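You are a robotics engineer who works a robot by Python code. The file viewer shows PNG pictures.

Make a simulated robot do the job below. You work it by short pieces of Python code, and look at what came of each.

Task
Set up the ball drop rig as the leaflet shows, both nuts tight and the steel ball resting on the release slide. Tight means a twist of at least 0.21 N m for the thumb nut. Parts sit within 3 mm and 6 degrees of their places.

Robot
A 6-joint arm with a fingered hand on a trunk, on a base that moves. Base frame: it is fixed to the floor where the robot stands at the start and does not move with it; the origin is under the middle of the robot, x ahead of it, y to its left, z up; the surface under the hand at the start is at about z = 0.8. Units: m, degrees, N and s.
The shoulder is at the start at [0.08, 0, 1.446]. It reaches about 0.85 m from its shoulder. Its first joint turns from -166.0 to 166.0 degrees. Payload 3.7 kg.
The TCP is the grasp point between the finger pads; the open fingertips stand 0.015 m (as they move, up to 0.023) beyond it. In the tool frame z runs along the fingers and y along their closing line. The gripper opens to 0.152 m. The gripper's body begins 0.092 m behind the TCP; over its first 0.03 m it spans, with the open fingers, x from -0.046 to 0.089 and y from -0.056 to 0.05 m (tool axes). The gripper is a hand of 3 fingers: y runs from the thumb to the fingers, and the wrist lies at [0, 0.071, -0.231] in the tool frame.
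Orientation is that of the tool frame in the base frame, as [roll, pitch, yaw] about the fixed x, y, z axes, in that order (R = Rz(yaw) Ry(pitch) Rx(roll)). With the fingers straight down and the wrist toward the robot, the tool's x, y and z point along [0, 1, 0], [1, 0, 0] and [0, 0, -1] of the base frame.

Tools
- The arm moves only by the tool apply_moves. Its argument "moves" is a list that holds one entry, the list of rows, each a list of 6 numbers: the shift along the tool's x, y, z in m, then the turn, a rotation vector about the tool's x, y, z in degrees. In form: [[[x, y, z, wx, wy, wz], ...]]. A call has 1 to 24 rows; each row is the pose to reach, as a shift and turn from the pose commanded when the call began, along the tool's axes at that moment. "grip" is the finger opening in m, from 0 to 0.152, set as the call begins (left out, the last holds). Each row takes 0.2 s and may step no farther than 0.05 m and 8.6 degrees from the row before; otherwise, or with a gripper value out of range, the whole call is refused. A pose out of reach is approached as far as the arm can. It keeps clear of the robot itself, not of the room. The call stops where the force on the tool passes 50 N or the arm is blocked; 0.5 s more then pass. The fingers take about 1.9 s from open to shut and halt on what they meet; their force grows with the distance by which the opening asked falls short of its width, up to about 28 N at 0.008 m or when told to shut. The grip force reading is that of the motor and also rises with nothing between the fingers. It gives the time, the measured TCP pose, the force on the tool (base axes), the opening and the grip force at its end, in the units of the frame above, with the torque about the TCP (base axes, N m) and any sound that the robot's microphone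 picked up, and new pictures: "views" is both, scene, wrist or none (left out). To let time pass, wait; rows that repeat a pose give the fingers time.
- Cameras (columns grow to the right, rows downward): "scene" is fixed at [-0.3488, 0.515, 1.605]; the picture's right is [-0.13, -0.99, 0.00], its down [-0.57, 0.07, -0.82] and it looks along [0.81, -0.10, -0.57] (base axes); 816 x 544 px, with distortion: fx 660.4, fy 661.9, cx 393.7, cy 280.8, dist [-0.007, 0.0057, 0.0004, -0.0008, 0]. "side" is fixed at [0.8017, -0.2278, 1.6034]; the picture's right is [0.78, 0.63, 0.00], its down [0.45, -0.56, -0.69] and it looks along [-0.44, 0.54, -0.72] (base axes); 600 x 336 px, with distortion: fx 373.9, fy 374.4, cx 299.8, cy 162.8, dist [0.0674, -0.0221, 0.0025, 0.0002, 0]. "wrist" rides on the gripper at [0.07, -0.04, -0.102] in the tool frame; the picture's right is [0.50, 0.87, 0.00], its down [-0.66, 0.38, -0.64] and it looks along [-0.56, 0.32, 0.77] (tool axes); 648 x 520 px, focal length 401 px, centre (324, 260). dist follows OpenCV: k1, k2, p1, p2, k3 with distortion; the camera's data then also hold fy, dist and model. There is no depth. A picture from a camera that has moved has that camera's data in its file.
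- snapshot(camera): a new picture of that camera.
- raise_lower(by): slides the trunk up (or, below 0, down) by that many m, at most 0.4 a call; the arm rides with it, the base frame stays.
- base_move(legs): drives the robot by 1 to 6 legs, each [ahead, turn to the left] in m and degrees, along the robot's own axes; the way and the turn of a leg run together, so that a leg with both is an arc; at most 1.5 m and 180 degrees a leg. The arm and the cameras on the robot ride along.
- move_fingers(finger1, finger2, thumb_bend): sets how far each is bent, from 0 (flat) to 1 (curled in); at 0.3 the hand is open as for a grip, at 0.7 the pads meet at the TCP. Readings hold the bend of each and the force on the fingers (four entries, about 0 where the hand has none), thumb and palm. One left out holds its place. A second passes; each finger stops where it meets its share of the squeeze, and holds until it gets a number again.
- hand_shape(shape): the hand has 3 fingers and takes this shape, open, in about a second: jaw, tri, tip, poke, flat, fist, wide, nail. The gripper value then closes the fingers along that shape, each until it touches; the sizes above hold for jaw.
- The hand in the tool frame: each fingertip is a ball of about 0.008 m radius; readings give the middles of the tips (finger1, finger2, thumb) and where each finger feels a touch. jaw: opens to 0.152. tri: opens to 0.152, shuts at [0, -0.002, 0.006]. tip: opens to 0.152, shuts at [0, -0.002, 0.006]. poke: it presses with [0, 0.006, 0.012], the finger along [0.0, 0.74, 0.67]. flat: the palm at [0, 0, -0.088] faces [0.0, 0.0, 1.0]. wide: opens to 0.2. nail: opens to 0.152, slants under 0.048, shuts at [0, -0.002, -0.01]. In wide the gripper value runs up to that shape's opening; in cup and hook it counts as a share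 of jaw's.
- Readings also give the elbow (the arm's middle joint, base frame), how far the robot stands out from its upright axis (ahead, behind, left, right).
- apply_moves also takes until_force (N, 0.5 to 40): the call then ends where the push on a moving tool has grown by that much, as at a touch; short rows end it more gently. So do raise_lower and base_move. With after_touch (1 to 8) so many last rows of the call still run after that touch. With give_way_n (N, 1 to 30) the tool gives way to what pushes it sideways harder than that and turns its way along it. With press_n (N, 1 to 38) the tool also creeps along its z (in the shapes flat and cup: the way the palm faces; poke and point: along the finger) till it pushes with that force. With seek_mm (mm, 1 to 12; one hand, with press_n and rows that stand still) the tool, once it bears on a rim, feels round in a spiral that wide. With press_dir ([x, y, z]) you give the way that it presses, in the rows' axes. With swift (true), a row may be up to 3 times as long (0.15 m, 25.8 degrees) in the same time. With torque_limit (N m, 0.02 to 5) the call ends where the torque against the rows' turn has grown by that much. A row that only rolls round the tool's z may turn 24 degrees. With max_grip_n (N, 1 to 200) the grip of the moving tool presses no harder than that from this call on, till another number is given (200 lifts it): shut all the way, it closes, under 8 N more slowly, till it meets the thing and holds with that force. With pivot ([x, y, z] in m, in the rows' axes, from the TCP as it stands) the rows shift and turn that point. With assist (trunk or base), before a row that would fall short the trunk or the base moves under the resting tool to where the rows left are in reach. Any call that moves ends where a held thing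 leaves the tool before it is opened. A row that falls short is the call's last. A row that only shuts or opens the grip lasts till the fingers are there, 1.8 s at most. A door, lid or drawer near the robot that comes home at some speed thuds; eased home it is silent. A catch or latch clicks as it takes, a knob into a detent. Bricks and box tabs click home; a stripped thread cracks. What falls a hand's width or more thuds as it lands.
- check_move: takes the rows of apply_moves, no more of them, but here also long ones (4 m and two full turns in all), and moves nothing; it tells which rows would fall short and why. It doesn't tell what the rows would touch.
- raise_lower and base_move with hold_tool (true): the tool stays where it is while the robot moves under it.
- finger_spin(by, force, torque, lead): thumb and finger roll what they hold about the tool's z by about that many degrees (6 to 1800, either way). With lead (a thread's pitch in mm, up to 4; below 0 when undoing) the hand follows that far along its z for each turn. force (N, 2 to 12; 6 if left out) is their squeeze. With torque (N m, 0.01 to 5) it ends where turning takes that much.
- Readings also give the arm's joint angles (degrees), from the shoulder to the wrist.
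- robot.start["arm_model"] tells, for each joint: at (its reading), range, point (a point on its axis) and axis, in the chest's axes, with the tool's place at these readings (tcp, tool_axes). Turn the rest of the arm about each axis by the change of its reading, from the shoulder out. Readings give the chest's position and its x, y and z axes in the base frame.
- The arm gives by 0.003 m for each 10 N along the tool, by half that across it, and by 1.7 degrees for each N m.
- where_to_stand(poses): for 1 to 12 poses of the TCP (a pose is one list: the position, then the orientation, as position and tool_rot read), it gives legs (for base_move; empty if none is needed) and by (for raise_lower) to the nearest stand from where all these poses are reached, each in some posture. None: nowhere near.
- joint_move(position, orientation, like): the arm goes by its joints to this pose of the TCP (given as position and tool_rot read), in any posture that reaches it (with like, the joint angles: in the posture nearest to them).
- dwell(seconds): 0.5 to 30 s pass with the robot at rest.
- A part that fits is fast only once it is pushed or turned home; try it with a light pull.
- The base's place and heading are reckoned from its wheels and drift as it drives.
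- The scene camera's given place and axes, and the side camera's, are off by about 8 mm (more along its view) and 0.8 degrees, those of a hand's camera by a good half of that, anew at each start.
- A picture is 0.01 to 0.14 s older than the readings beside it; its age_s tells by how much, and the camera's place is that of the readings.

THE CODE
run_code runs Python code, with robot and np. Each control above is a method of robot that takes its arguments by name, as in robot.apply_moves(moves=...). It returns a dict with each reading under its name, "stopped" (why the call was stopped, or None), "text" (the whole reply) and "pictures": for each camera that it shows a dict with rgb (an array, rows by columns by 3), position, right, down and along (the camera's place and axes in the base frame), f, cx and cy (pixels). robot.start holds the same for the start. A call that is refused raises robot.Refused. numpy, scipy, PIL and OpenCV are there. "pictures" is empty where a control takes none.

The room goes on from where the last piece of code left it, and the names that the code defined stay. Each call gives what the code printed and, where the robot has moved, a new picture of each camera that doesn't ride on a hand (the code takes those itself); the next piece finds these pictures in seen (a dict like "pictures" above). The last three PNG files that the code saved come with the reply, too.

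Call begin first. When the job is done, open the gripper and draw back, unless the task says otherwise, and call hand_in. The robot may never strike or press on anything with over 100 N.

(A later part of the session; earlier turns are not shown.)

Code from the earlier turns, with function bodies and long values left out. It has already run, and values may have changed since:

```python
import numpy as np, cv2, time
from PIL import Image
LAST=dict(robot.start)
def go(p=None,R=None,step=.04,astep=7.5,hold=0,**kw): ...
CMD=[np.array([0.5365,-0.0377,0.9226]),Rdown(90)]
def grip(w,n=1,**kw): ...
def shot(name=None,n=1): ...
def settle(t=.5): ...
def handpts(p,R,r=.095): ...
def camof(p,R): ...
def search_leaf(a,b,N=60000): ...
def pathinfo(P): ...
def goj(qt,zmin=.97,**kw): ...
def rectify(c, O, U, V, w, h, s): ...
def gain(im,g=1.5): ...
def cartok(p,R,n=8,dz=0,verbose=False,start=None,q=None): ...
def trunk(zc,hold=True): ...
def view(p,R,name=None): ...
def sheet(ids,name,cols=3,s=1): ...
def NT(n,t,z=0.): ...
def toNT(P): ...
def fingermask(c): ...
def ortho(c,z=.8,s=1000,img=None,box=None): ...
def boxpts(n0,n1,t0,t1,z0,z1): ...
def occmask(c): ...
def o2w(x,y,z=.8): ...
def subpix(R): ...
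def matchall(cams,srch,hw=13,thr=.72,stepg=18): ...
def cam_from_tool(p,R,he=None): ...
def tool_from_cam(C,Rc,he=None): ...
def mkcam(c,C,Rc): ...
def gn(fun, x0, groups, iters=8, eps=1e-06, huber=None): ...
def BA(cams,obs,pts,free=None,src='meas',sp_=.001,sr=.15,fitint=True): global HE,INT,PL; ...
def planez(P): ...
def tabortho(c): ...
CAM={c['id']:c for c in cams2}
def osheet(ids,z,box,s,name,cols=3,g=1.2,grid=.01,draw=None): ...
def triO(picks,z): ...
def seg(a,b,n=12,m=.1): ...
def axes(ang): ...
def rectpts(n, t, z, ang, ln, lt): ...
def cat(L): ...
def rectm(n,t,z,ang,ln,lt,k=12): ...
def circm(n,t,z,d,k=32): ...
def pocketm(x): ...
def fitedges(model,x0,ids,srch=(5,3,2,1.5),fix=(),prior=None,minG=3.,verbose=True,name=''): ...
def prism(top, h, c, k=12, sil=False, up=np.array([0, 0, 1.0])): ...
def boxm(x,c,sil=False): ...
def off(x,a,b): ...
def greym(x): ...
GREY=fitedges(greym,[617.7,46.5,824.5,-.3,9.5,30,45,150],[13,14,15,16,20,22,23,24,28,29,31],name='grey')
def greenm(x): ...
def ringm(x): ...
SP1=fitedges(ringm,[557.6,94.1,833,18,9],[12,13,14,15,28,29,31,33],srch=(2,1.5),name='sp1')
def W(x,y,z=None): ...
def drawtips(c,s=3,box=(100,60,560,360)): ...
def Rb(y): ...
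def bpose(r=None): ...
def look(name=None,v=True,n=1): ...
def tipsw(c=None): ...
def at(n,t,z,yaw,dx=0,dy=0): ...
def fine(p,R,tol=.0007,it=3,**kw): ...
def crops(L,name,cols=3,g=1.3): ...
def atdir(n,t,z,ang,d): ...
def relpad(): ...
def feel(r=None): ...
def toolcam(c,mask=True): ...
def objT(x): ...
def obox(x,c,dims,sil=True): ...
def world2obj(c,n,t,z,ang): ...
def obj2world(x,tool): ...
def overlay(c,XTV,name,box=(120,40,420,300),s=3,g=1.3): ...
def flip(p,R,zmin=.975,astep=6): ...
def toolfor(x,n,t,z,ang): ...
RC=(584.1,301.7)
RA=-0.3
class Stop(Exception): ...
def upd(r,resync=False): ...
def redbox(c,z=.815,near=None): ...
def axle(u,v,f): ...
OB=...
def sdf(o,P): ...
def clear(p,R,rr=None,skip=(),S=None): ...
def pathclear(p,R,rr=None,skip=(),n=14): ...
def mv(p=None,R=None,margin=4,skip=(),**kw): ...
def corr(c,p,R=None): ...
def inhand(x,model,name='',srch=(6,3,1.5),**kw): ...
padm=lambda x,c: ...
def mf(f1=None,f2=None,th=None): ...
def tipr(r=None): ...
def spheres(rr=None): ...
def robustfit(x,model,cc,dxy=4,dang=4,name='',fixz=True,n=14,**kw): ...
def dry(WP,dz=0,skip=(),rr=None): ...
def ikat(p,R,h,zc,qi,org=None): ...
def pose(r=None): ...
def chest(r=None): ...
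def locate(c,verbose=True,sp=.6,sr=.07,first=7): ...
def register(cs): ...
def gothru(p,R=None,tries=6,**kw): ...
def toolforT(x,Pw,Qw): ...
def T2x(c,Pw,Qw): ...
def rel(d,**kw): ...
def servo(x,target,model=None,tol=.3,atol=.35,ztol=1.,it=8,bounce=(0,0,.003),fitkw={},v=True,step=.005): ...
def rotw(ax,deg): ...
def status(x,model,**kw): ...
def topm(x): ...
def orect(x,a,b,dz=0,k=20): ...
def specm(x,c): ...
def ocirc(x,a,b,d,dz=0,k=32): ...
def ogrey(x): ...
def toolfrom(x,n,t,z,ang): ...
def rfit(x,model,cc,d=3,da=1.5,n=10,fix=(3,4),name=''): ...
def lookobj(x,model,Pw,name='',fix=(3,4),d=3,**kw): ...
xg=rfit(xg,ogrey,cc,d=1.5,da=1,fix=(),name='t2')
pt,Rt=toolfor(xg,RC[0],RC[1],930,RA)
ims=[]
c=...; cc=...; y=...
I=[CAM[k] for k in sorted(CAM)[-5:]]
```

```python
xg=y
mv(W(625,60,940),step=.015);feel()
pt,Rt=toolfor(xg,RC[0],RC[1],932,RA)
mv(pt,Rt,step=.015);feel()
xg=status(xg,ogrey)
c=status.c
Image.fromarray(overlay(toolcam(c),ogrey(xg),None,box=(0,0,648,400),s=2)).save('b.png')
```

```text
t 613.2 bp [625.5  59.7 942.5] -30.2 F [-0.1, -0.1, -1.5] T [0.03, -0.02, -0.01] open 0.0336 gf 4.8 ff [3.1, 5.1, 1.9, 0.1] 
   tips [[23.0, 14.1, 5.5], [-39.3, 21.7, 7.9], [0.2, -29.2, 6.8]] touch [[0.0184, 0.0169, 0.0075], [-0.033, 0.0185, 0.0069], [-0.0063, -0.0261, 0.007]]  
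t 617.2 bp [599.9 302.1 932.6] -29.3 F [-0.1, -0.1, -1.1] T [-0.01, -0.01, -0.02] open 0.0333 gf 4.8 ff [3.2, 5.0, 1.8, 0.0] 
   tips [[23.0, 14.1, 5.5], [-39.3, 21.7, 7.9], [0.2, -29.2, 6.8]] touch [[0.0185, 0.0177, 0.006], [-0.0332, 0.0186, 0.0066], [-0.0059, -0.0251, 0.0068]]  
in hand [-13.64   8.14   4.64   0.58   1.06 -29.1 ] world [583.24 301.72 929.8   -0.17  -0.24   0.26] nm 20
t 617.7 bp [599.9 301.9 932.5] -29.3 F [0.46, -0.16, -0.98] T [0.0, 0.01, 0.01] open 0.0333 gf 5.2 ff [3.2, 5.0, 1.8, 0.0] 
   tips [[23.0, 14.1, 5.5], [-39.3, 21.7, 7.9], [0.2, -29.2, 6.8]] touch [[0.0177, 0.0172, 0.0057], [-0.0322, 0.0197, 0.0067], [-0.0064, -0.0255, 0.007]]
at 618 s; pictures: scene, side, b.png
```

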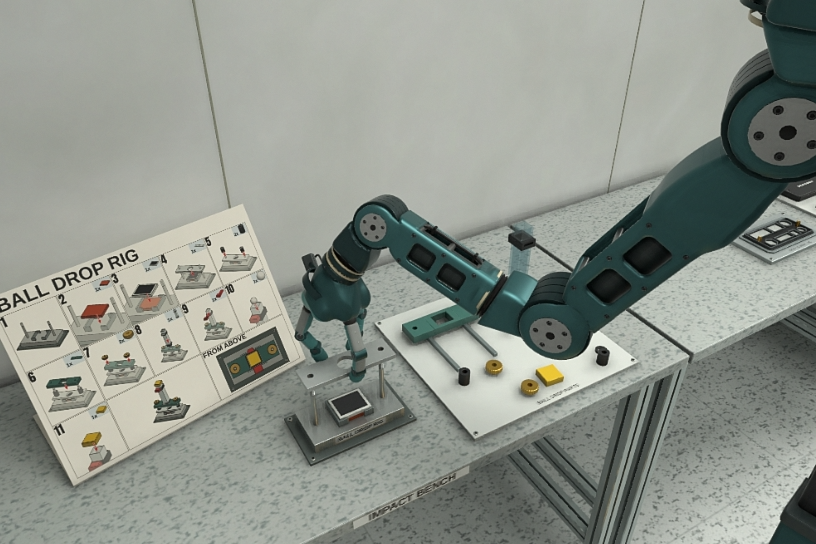

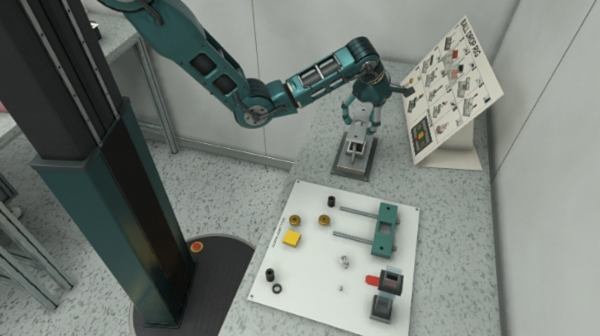

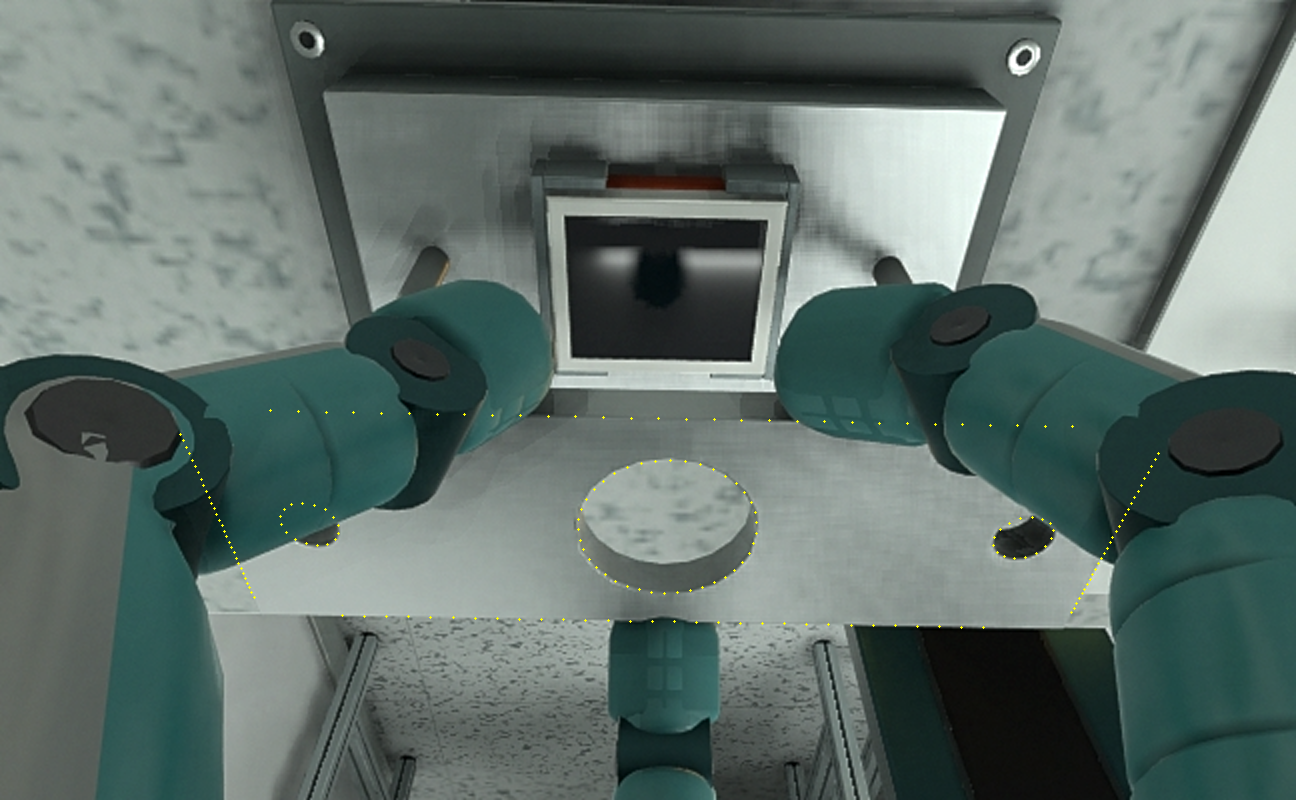

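```python
xg,e=servo(xg,(583.98,301.68,919,-0.17),ogrey,tol=.3,atol=.25)
c=servo.c
studs=cat([circm(584.16,361.55,826,8),circm(583.8,241.8,826,8),circm(584.16,361.55,907.4,8),circm(583.8,241.8,907.4,8)])
overlay(c,[studs,rectm(584.1,301.7,838.5,-.3,52.6,62.6)],'b.png',box=(100,0,450,330))
print(xg,e);feel()
```

```text
0 err [-0.82 -0.15 10.79 -0.04] tilt [-0.3   0.24] nm 20 F [0.39, 0.09, -0.75] [3.3, 5.1, 1.8]
1 err [-0.87 -0.16  1.21  0.1 ] tilt [-0.17  0.48] nm 18 F [0.21, -0.06, -1.16] [3.1, 5.0, 1.8]
2 err [0.82 0.47 0.87 0.02] tilt [-0.11  0.34] nm 61 F [-0.2, -0.08, -1.47] [3.3, 5.0, 1.8]
3 err [-0.14  0.47 -1.11  0.09] tilt [-0.02  0.44] nm 56 F [0.29, 0.3, -0.84] [3.2, 5.0, 1.8]
4 err [ 0.16 -1.25  0.55  0.09] tilt [-0.08  0.45] nm 56 F [0.06, -0.13, -1.48] [3.2, 4.9, 1.9]
5 err [ 0.83 -0.16  0.73 -0.  ] tilt [-0.15  0.36] nm 61 F [0.04, -0.14, -0.88] [3.2, 4.9, 1.9]
6 err [-1.44  0.17 -0.56 -0.01] tilt [-0.09  0.37] nm 59 F [-0.6, 0.02, -1.36] [3.2, 5.0, 1.9]
7 err [-0.55 -0.78 -0.25  0.09] tilt [-0.08  0.44] nm 57 F [0.31, 0.04, -1.26] [3.2, 5.0, 1.9]
[-13.6485   8.0425   4.6184   0.6182   1.304  -29.2328] [-0.5512 -0.7764 -0.2471  0.0906]
t 630.7 bp [601.1 302.  924.5] -29.3 F [-0.3, 0.1, -1.6] T [0.0, -0.01, 0.0] open 0.0333 gf 4.9 ff [3.2, 5.1, 1.9, 0.1] 
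   tips [[22.9, 12.7, 6.4], [-39.3, 21.7, 7.9], [0.2, -29.2, 6.8]] touch [[0.0183, 0.0171, 0.0062], [-0.0324, 0.0184, 0.0067], [-0.0059, -0.0263, 0.007]]
at 631 s; pictures: scene, side, b.png
```

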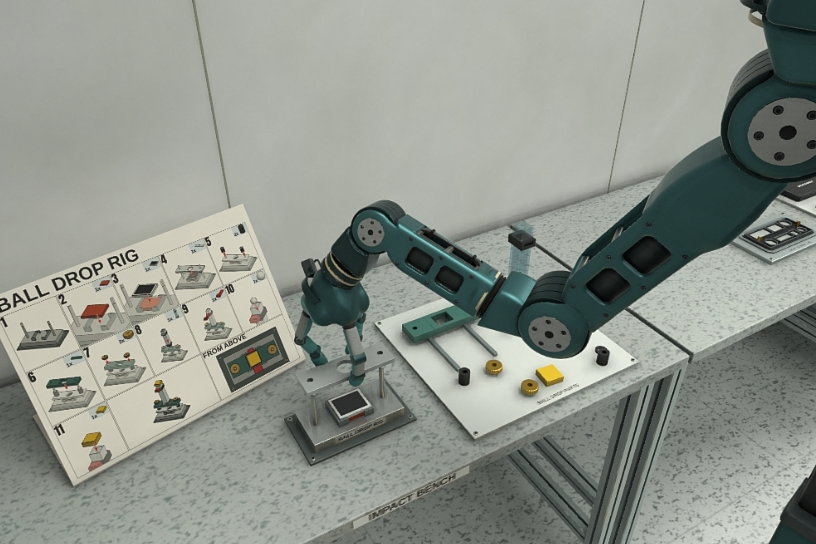

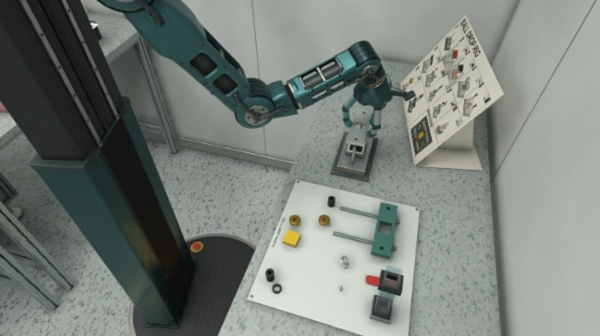

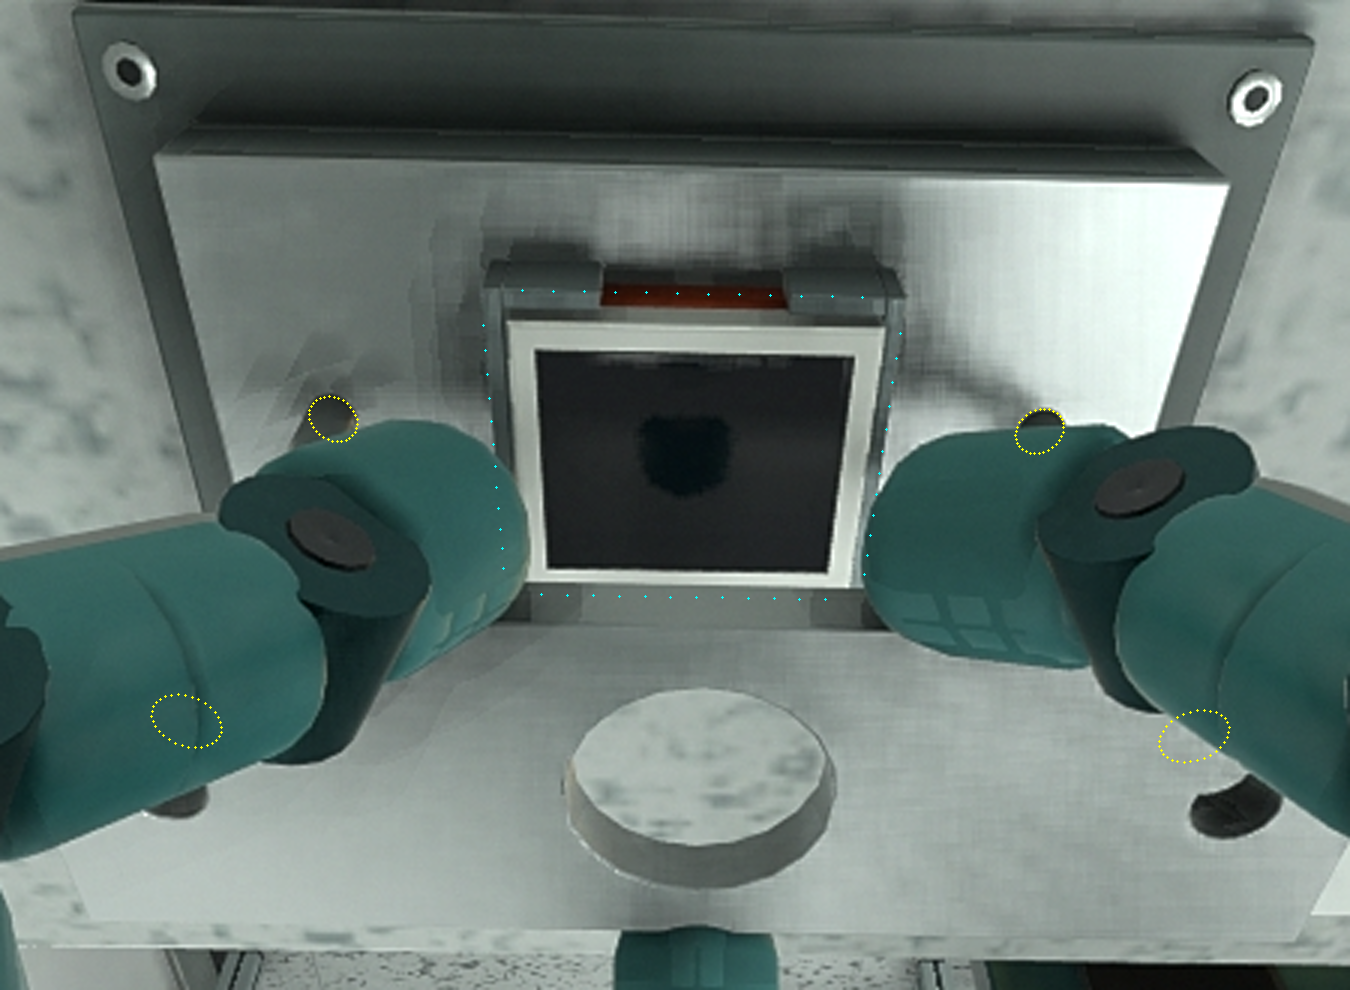

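```python
TG=np.array([583.98,301.68,919,-0.17])
def stepdown(x,model,z,gain_=.6,f=2.5,step=.002,T=None):
    T=TG if T is None else T
    c=look(v=False)
    if model is not None: x=fitedges(model,x,[toolcam(c)],verbose=False,srch=(3,1.5))
    o=obj2world(x,c['tool']);e=o[:3]-T[:3]
    print('at',np.round(o,2),'nm',c['nm'],'F',LAST['mean force'],LAST['finger forces'][:2]+LAST['finger forces'][4:5],'x',np.round(x,1))
    if z is None: return x
    r=go(CMD[0]-W(e[0]*gain_,e[1]*gain_,o[2]-z),step=step,until_force=f)
    if r['stopped']: print('STOP',r['stopped']);feel()
    return x
xg=stepdown(xg,ogrey,917)
xg=stepdown(xg,ogrey,911)
xg=stepdown(xg,ogrey,None)
```

```text
at [585.43 302.17 920.    -0.08  -0.06   0.43] nm 60 F [-0.13, 0.05, -1.75] [3.2, 5.0, 1.9] x [-13.6   8.    4.6   0.6   1.3 -29.2]
at [583.84 302.11 917.21  -0.21  -0.08   0.37] nm 56 F [-0.39, -0.35, -1.17] [3.2, 5.0, 1.9] x [-13.6   8.2   4.6   0.7   1.3 -29.1]
at [584.05 302.23 909.95  -0.01  -0.01   0.53] nm 67 F [0.59, 0.24, -1.43] [3.3, 5.2, 1.9] x [-13.6   8.    4.6   0.6   1.3 -29.3]
at 634 s; pictures: scene, side
```

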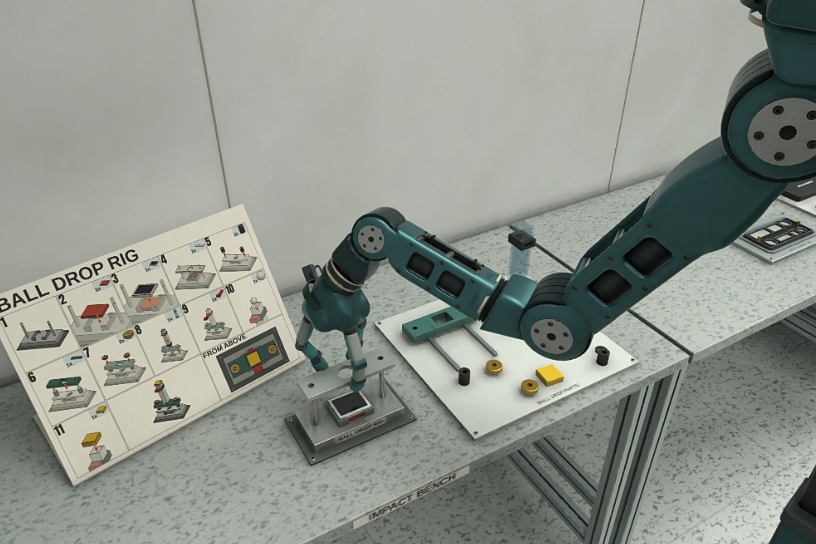

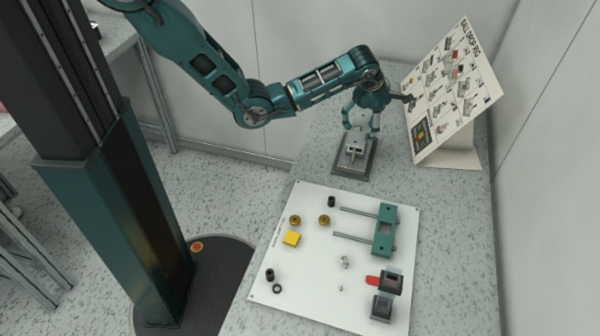

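```python
def tz(dz,f=3):
    z0=LAST['chest position'][2]
    kw={} if f is None else dict(until_force=f)
    r=robot.raise_lower(by=dz/1000,**kw);upd(r)
    CMD[0]=CMD[0]+[0,0,r['chest position'][2]-z0]
    if r['stopped']: print('STOP',r['stopped'])
    print('tz',round((r['chest position'][2]-z0)*1000,1),np.round(bpose()[0],1),np.round(toNT(CMD[0])*1000,1),r['wrist_force'])
    return r
tz(-20);xg=stepdown(xg,ogrey,None)
```

```text
tz -19.7 [601.2 303.5 893.2] [601.  302.9 894.9] [0.1, -0.6, -0.9]
at [584.2  302.48 889.8    0.06   0.44   0.51] nm 90 F [-0.09, -0.11, -1.47] [3.1, 5.0, 1.9] x [-13.8   8.2   5.    0.4   0.9 -29.3]
at 637 s; pictures: scene, side
```

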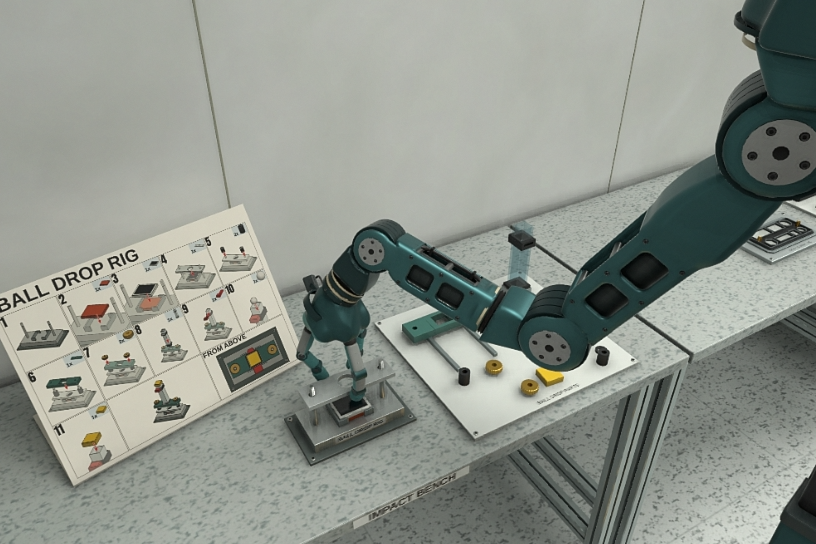

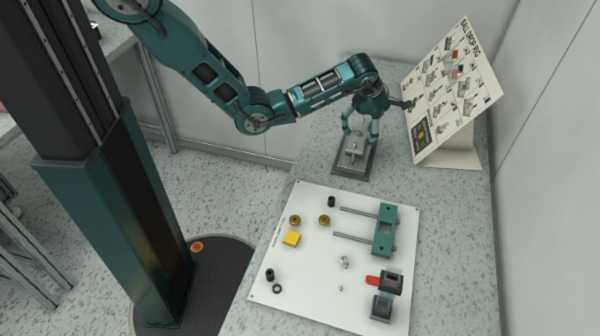

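```python
print(LAST['elbow'])
tz(-34);xg=stepdown(xg,ogrey,None)
tz(-4.5,2);xg=stepdown(xg,ogrey,None);feel()
overlay(toolcam(CAM[max(CAM)]),ogrey(xg),'b.png',box=(100,60,450,280))
```

```text
[0.2908, 0.2296, 1.073]
tz -35.0 [600.5 304.  859.5] [601.  302.9 859.9] [0.6, -0.4, -0.6]
at [584.42 302.47 855.71   0.11   0.44   0.74] nm 109 F [0.2, 0.06, -1.36] [3.1, 5.0, 1.9] x [-13.9   8.2   5.1   0.2   1.  -29.4]
tz -4.1 [600.6 303.6 855.4] [601.  302.9 855.8] [-0.3, 0.3, -1.6]
at [584.56 302.49 851.38  -0.46   0.26   0.31] nm 103 F [0.05, 0.11, -1.34] [3.1, 5.1, 1.9] x [-13.6   8.    4.7   0.6   0.9 -28.8]
t 641.2 bp [600.6 303.8 855.5] -29.3 F [0.05, 0.11, -1.34] T [0.02, -0.02, -0.01] open 0.0334 gf 5.3 ff [3.1, 5.1, 1.9, 0.0] 
   tips [[22.9, 12.7, 6.4], [-39.3, 21.7, 7.9], [0.2, -29.2, 6.8]] touch [[0.0179, 0.0181, 0.0068], [-0.0331, 0.0187, 0.0079], [-0.0057, -0.0263, 0.0066]]
at 641 s; pictures: scene, side, b.png
```

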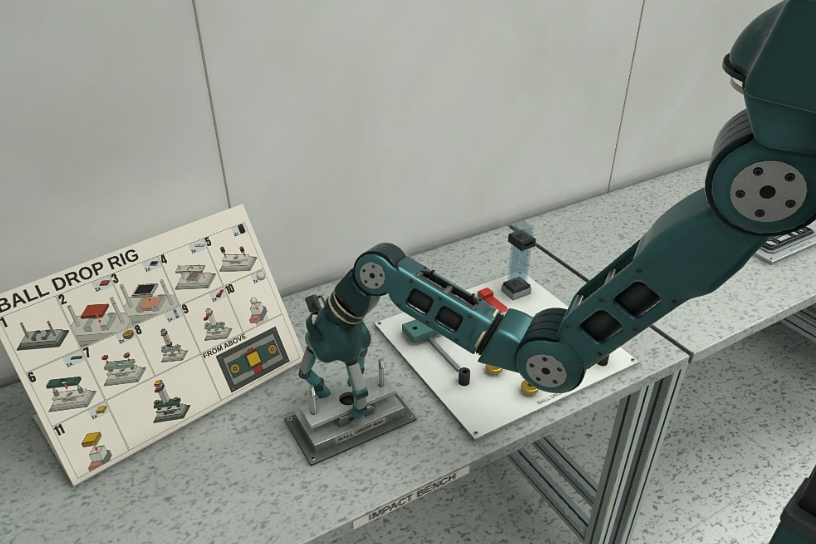

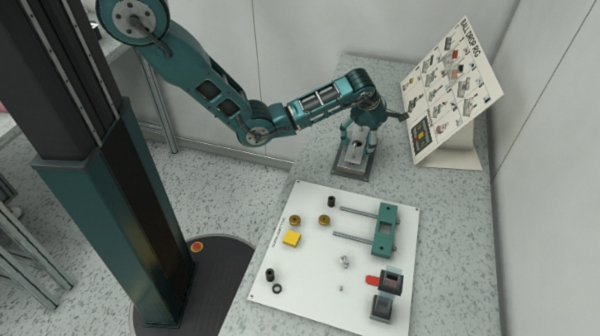

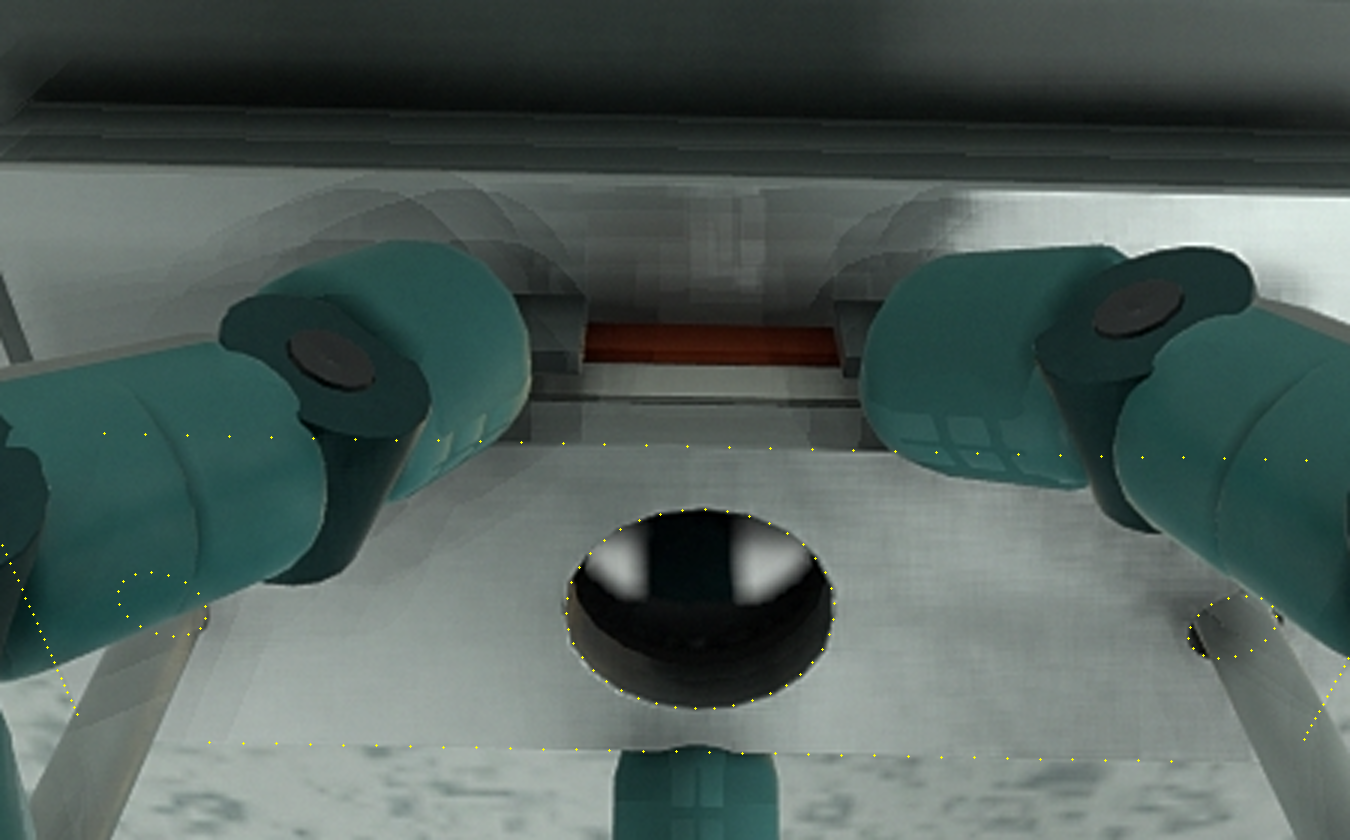

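```python
r=go(CMD[0]-W(0.3,0.5,2.5),step=.0007,until_force=2);feel()
xg=stepdown(xg,ogrey,None);feel()
```

```text
t 642.1 bp [599.7 303.  853.4] -29.3 F [0.6, 0.5, -0.7] T [0.04, 0.0, -0.02] open 0.0331 gf 6.0 ff [3.1, 5.1, 3.3, 0.1] 
   tips [[22.9, 12.7, 6.4], [-39.3, 21.7, 7.9], [0.2, -29.2, 6.8]] touch [[0.0185, 0.0167, 0.0068], [-0.0333, 0.0191, 0.007], [-0.0042, -0.0278, 0.011]]  
at [583.48 302.26 850.49  -0.29   0.08   0.21] nm 106 F [0.54, 0.07, 0.11] [3.1, 5.0, 3.6] x [-13.5   7.9   4.5   0.7   1.  -29. ]
t 642.6 bp [599.7 303.  853.4] -29.3 F [0.54, 0.07, 0.11] T [0.04, -0.04, -0.02] open 0.0331 gf 5.8 ff [3.1, 5.0, 3.6, 0.0] 
   tips [[22.9, 12.7, 6.4], [-39.3, 21.7, 7.9], [0.2, -29.2, 6.8]] touch [[0.018, 0.0164, 0.0066], [-0.0326, 0.018, 0.0063], [-0.0054, -0.0283, 0.0101]]
at 643 s; pictures: scene, side
```

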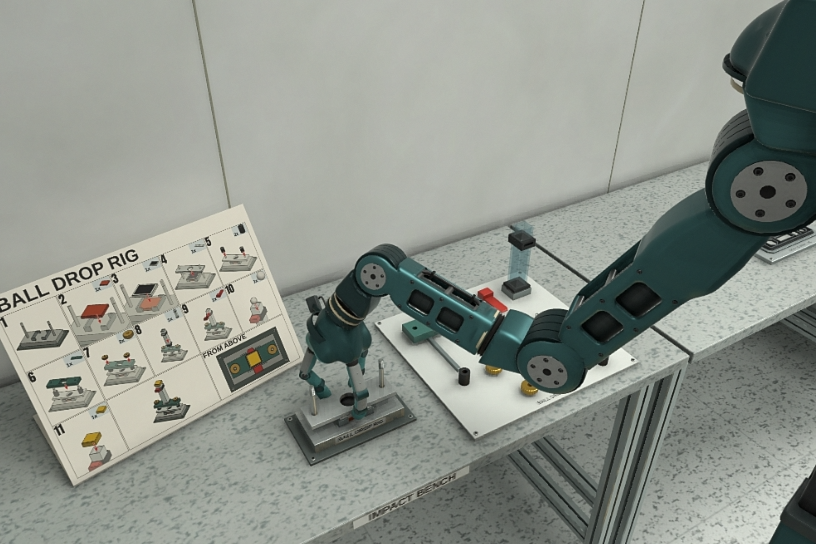

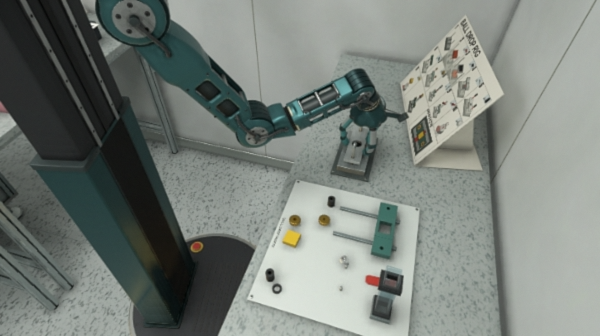

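```python
mf(None,0.45,None);feel()
r=go(CMD[0]+W(3,0,1.5),step=.002);feel()
tz(90,None)
OB['grey']=('b',584,302,-0.2,46,150,842,850.3)
mf(.42,.42,.42)
c=look('a.png')
g=fitedges(greym,np.r_[583.8,302.1,850.1,-.2,GREY[4:]],[c],fix=(4,5,6,7),name='grey')
overlay(c,greym(g),'b.png',box=(100,0,450,280))
```

```text
t 643.9 bp [600.1 302.7 856.5] -29.3 F [0.88, 0.86, 0.1] T [-0.01, -0.06, 0.01] open 0.0323 gf 2.2 ff [2.9, 0.1, 1.1, 0.0] 
   tips [[22.7, 13.9, 9.0], [-46.9, 26.3, 7.4], [0.0, -28.1, 6.7]] touch [[0.0198, 0.0161, 0.0147], None, [-0.0061, -0.025, 0.0068]]  
t 644.8 bp [603.5 301.9 855.5] -29.3 F [0.1, 0.4, 0.6] T [-0.03, -0.01, -0.02] open 0.0359 gf 0.0 ff [0.1, 0.0, 0.0, 0.0] 
   tips [[25.5, 15.6, 6.0], [-47.2, 27.1, 6.1], [0.1, -30.2, 5.9]] touch None  
tz 88.6 [601.7 301.7 943.4] [603.7 302.4 943.4] [0.6, 0.2, 0.3]
id 204 n 144 px 0.025 true-meas [ 0.    0.61  0.91 -0.08 -0.08 -0.01] true-cmd [-0.9 -0.8  1.7]
grey [583.31 302.2  849.06  -0.45   9.54  29.98  45.53 149.9 ] n [94] med px 0.19
at 648 s; pictures: scene, side, a.png, b.png
```

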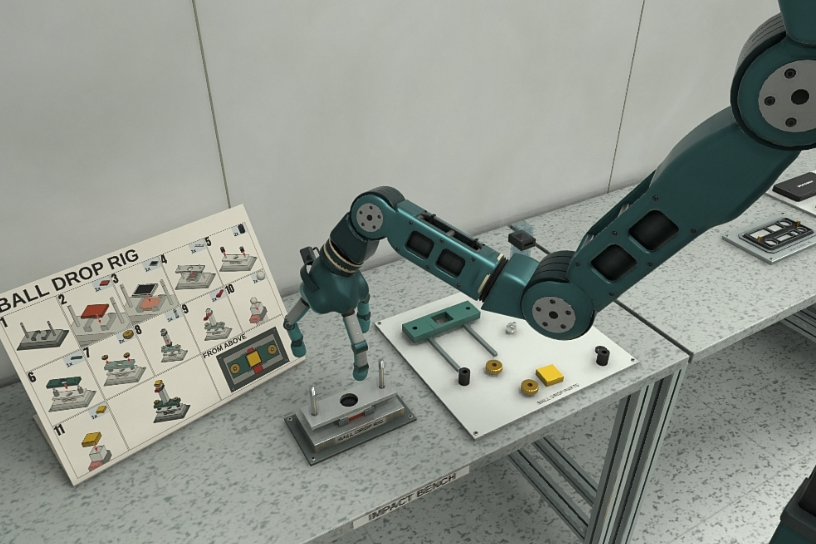

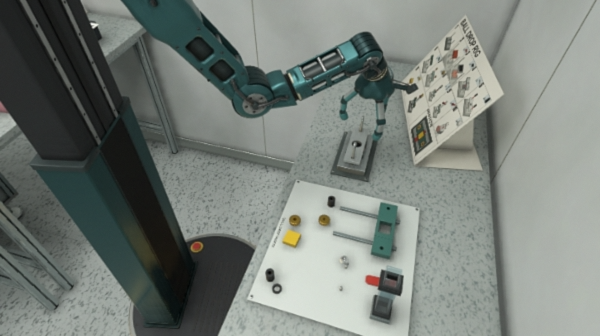

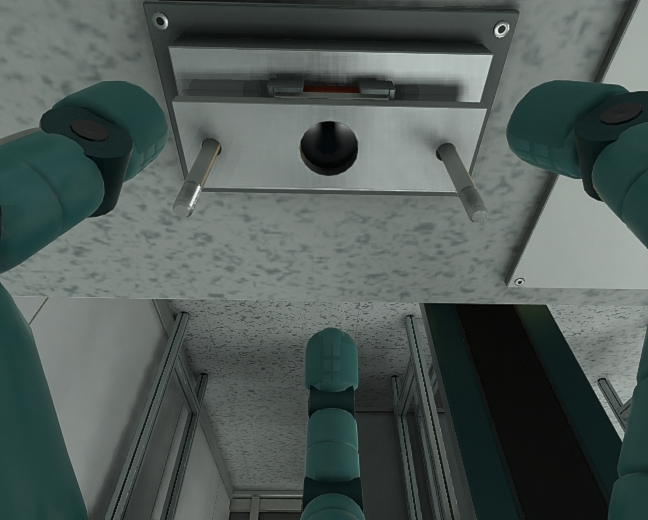

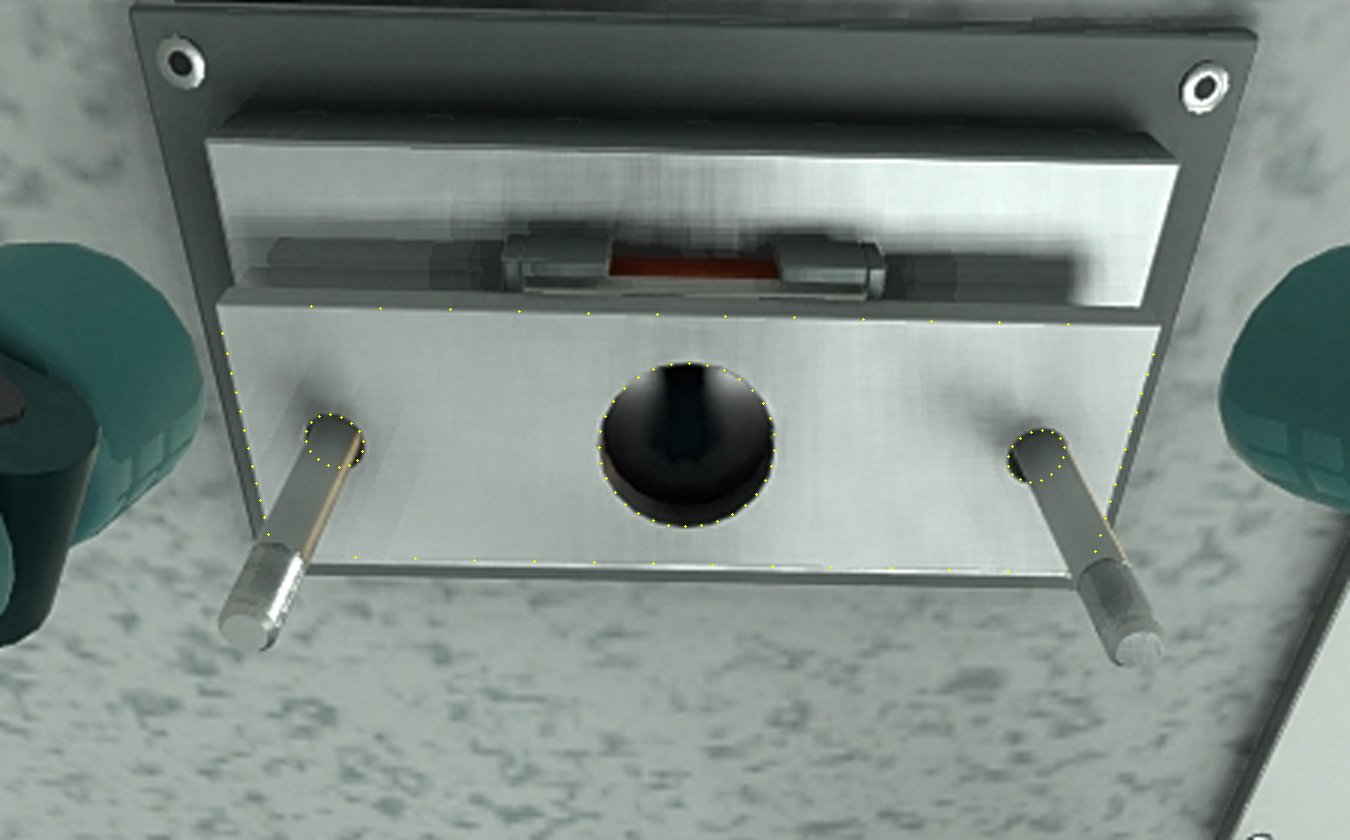

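```python
GREYTOP=849.3
trunk(1.388)
grip(0.05,max_grip_n=14)
mv(W(560,94,945),Rb(-20))
mv(W(557.65,93.9,875),Rb(-20))
c=look('a.png');print(tipr(),SP1)
```

```text
id 205 n 33 px 0.034 true-meas [-0.32  0.44  0.42  0.04 -0.1   0.1 ] true-cmd [-2.  -1.6 -1.3]
(array([33.6, 33.6, 32.7]), array([6.3, 6.5, 6.3])) [557.6481  93.9333 833.5175  19.9784   9.5851]
at 654 s; pictures: scene, side, a.png
```

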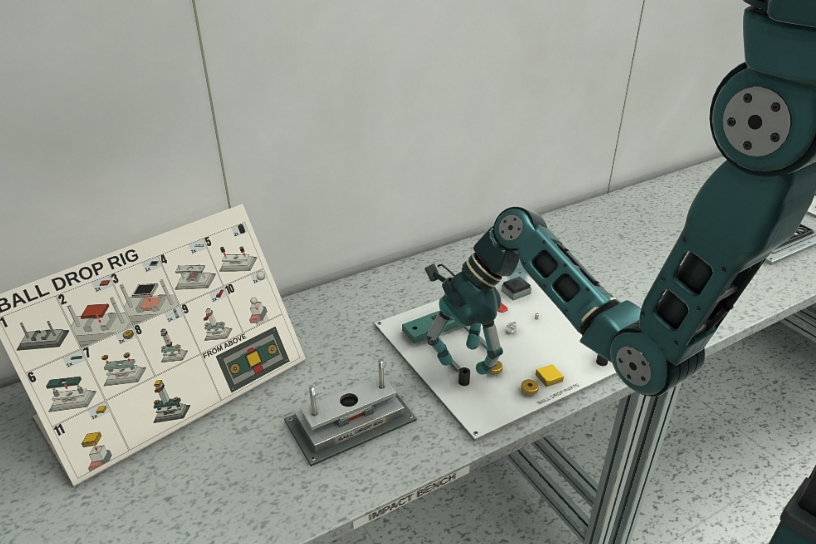

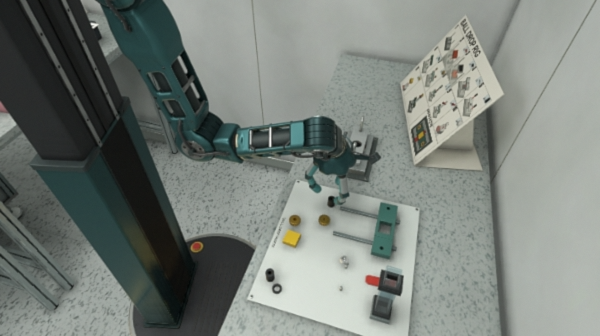

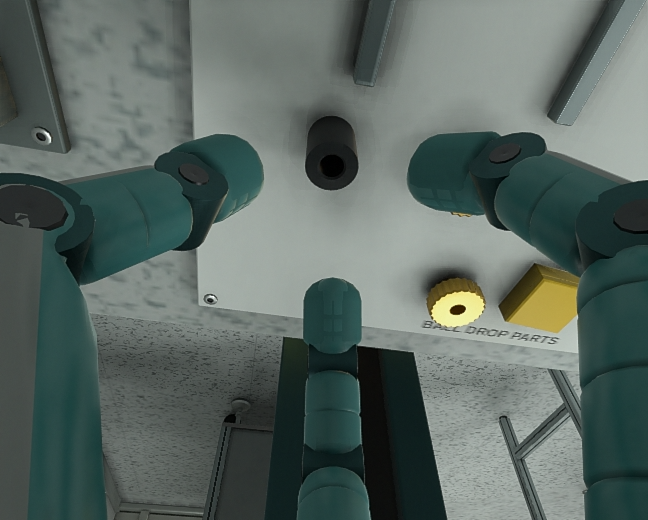

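```python
def ocyl(x,c,D,d,h):
    p,R=objT(x);ax=R[:,2];v=c['position']-p;vr=v-ax*(v@ax);rho=np.linalg.norm(vr);u=vr/rho;w=np.cross(ax,u);r=D/2000
    a0=np.arccos(min(r/rho,.999));L=[ocirc(x,0,0,D,k=36),ocirc(x,0,0,d,k=20)]
    for s in (1,-1):
        e=p+r*(np.cos(a0)*u+s*np.sin(a0)*w);L.append(seg(e,e-ax*h/1000,12))
    t_=np.linspace(-a0*.9,a0*.9,16)[:,None]
    L.append((p-ax*h/1000+r*(np.cos(t_)*u+np.sin(t_)*w),-np.sin(t_)*u+np.cos(t_)*w))
    return cat(L)
osp=lambda x,c: ocyl(x,c,20,9.55,25)
s=fitedges(ringm,SP1,[c],fix=(2,3,4),name='sp1')
x=world2obj(c,*s[:3],0);x=fitedges(osp,x,[toolcam(c)],fix=(5,),name='x');print(np.round(obj2world(x,c['tool']),2))
overlay(toolcam(c),osp(x,toolcam(c)),'b.png',box=(230,80,200,140),s=5,g=2)
p,R=corr(c,W(s[0],s[1],850));mv(p,margin=2)
c=look();s=fitedges(ringm,s,[c],fix=(2,3,4),name='sp1');print(toNT(c['tool'][0])*1000)
```

```text
sp1 [557.56  93.99 833.52  19.98   9.59] n [42] med px 0.14
x [  1.75  -1.54  40.3    0.    -0.33 -20.08] n [88] med px 0.1
[557.52  93.97 833.43  -0.     0.15   0.02]
id 206 n 41 px 0.052 true-meas [-0.53 -1.2   0.9   0.   -0.05  0.07] true-cmd [-1.8 -0.1 -0.7]
sp1 [557.45  93.76 833.52  19.98   9.59] n [38] med px 0.18
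[558.262   95.2655 850.6016]
at 655 s; pictures: scene, side, b.png
```

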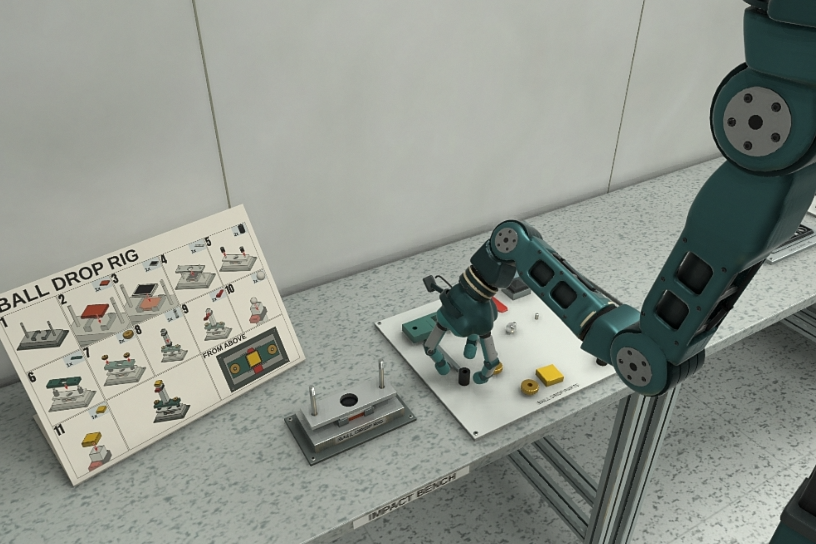

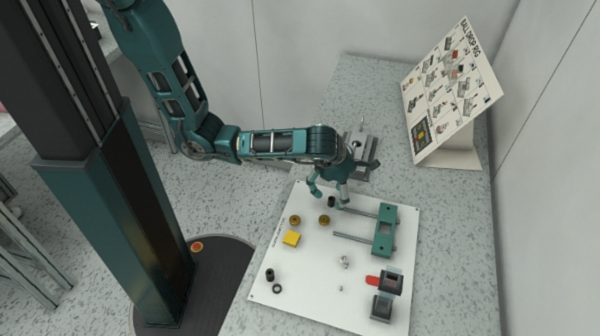

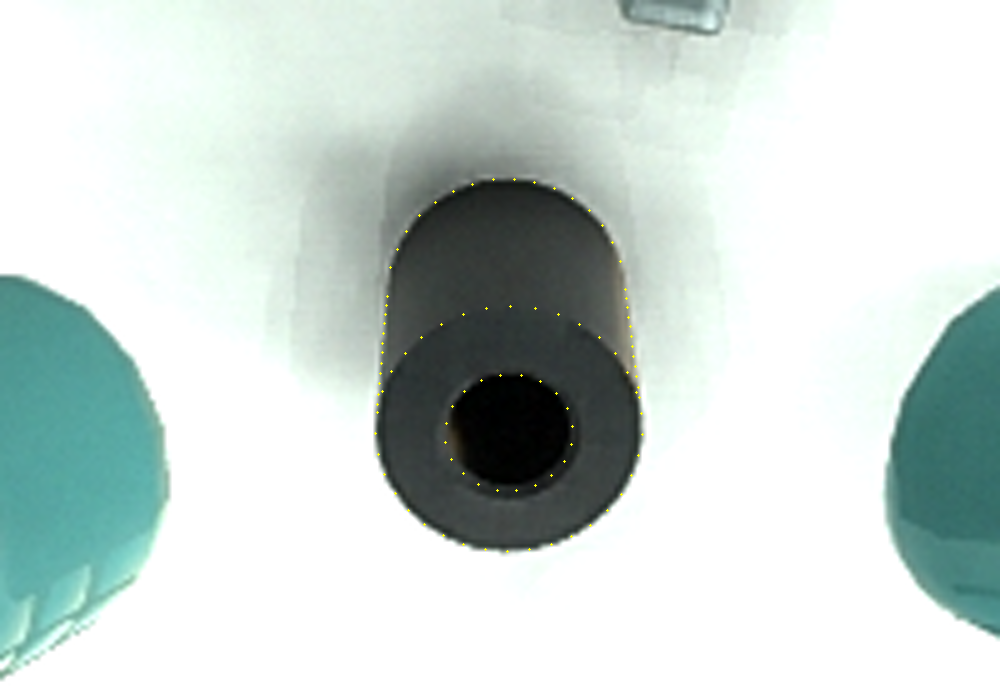

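```python
grip(0.036);
p,R=corr(c,W(s[0],s[1],829.5));mv(p,margin=2,skip=('sp1',),until_force=3,step=.008);feel()
settle();c=shot();cc=toolcam(c);c['tool']=c['meas'];x=rfit(world2obj(c,*s[:3],0),osp,cc,fix=(3,4,5),name='pre',da=0)
```

```text
t 657.4 bp [559.5  92.2 830. ] -20.2 F [0.7, 0.6, -0.2] T [0.02, 0.01, 0.0] open 0.0362 gf 0.0 ff [0.1, 0.0, 0.1, 0.0] 
   tips [[23.3, 13.0, 6.3], [-21.7, 12.8, 5.9], [0.7, -25.7, 6.2]] touch None  
pre [ -1.33  -1.19  -2.83   0.    -0.2  -11.75] inl 68
at 658 s; pictures: scene, side
```

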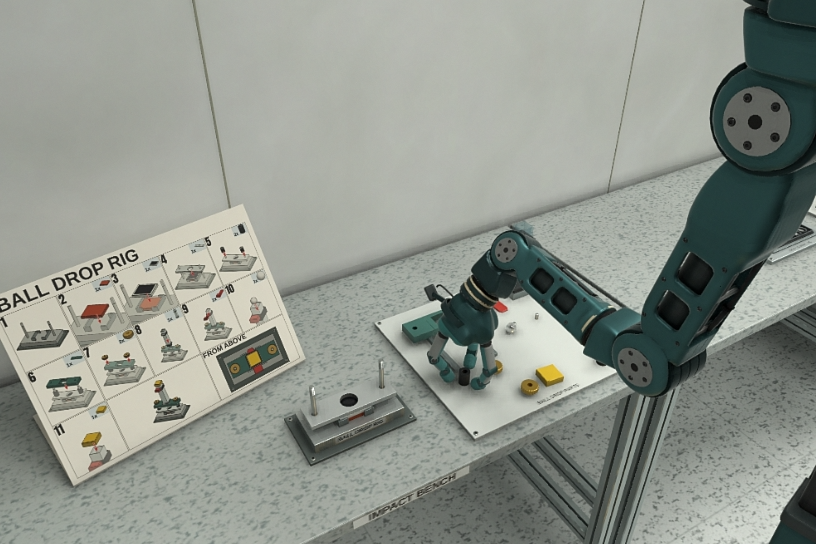

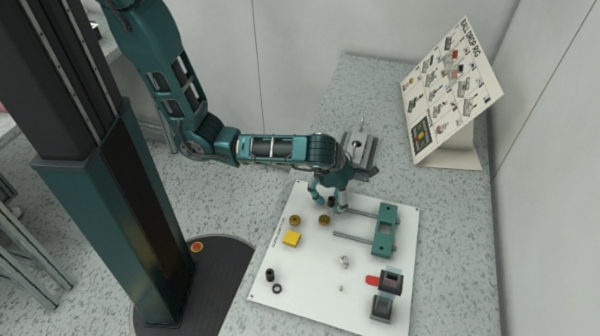

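```python
def centre(x,model,want=(0,0),tol=.7,it=4,g=.8,fix=(3,4,5),**kw):
    for k in range(it):
        e=x[:2]-np.array(want)
        if np.linalg.norm(e)<tol: break
        r=rel([e[0]*g,e[1]*g,0],until_force=3,step=.003)
        if r['stopped']: feel();break
        settle();c=shot();cc=toolcam(c,**kw);x0=x.copy();x0[:2]-=e*g
        x=rfit(x0,model,cc,d=1.5,da=0,n=5,fix=fix,name='c')
    return x
x[5]=-20
x=centre(x,osp)
grip(0.0,max_grip_n=12);settle();feel()
c=shot();cc=toolcam(c);x=rfit(x,osp,cc,fix=(5,),name='grip',da=0,d=1.5)
r=go(CMD[0]+[0,0,.012],step=.004);settle();feel()
c=shot();cc=toolcam(c);x=rfit(x,osp,cc,fix=(5,),name='lift',da=0,d=1.5)
overlay(cc,osp(x,cc),'b.png',box=(230,150,200,160),s=5,g=2)
```

```text
c [ -0.45  -0.04  -2.96   0.    -0.2  -20.02] inl 69
t 661.0 bp [558.6  93.5 830.7] -20.2 F [0.05, -0.12, -0.3] T [0.01, 0.02, 0.04] open 0.0173 gf 11.7 ff [11.0, 10.4, 10.4, 0.0] 
   tips [[14.1, 7.5, 6.1], [-12.2, 7.5, 5.5], [-0.6, -16.5, 5.6]] touch [[0.0101, 0.0054, 0.0054], [-0.0072, 0.0054, 0.0056], [-0.0005, -0.0099, 0.0051]]  
grip [ -0.78   0.95  -0.42   1.16   0.17 -19.9 ] inl 36
t 662.5 bp [557.7  95.5 841. ] -20.2 F [-0.09, 0.01, -0.4] T [0.01, 0.01, -0.02] open 0.0173 gf 11.9 ff [11.2, 10.4, 10.3, 0.1] 
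   tips [[14.1, 7.5, 6.1], [-12.2, 7.5, 5.5], [-0.6, -16.5, 5.6]] touch [[0.0098, 0.0046, 0.0062], [-0.007, 0.0049, 0.0058], [0.0003, -0.0098, 0.0045]]  
lift [ -0.86   1.02  -0.27   1.26   0.03 -19.9 ] inl 36
at 663 s; pictures: scene, side, b.png
```

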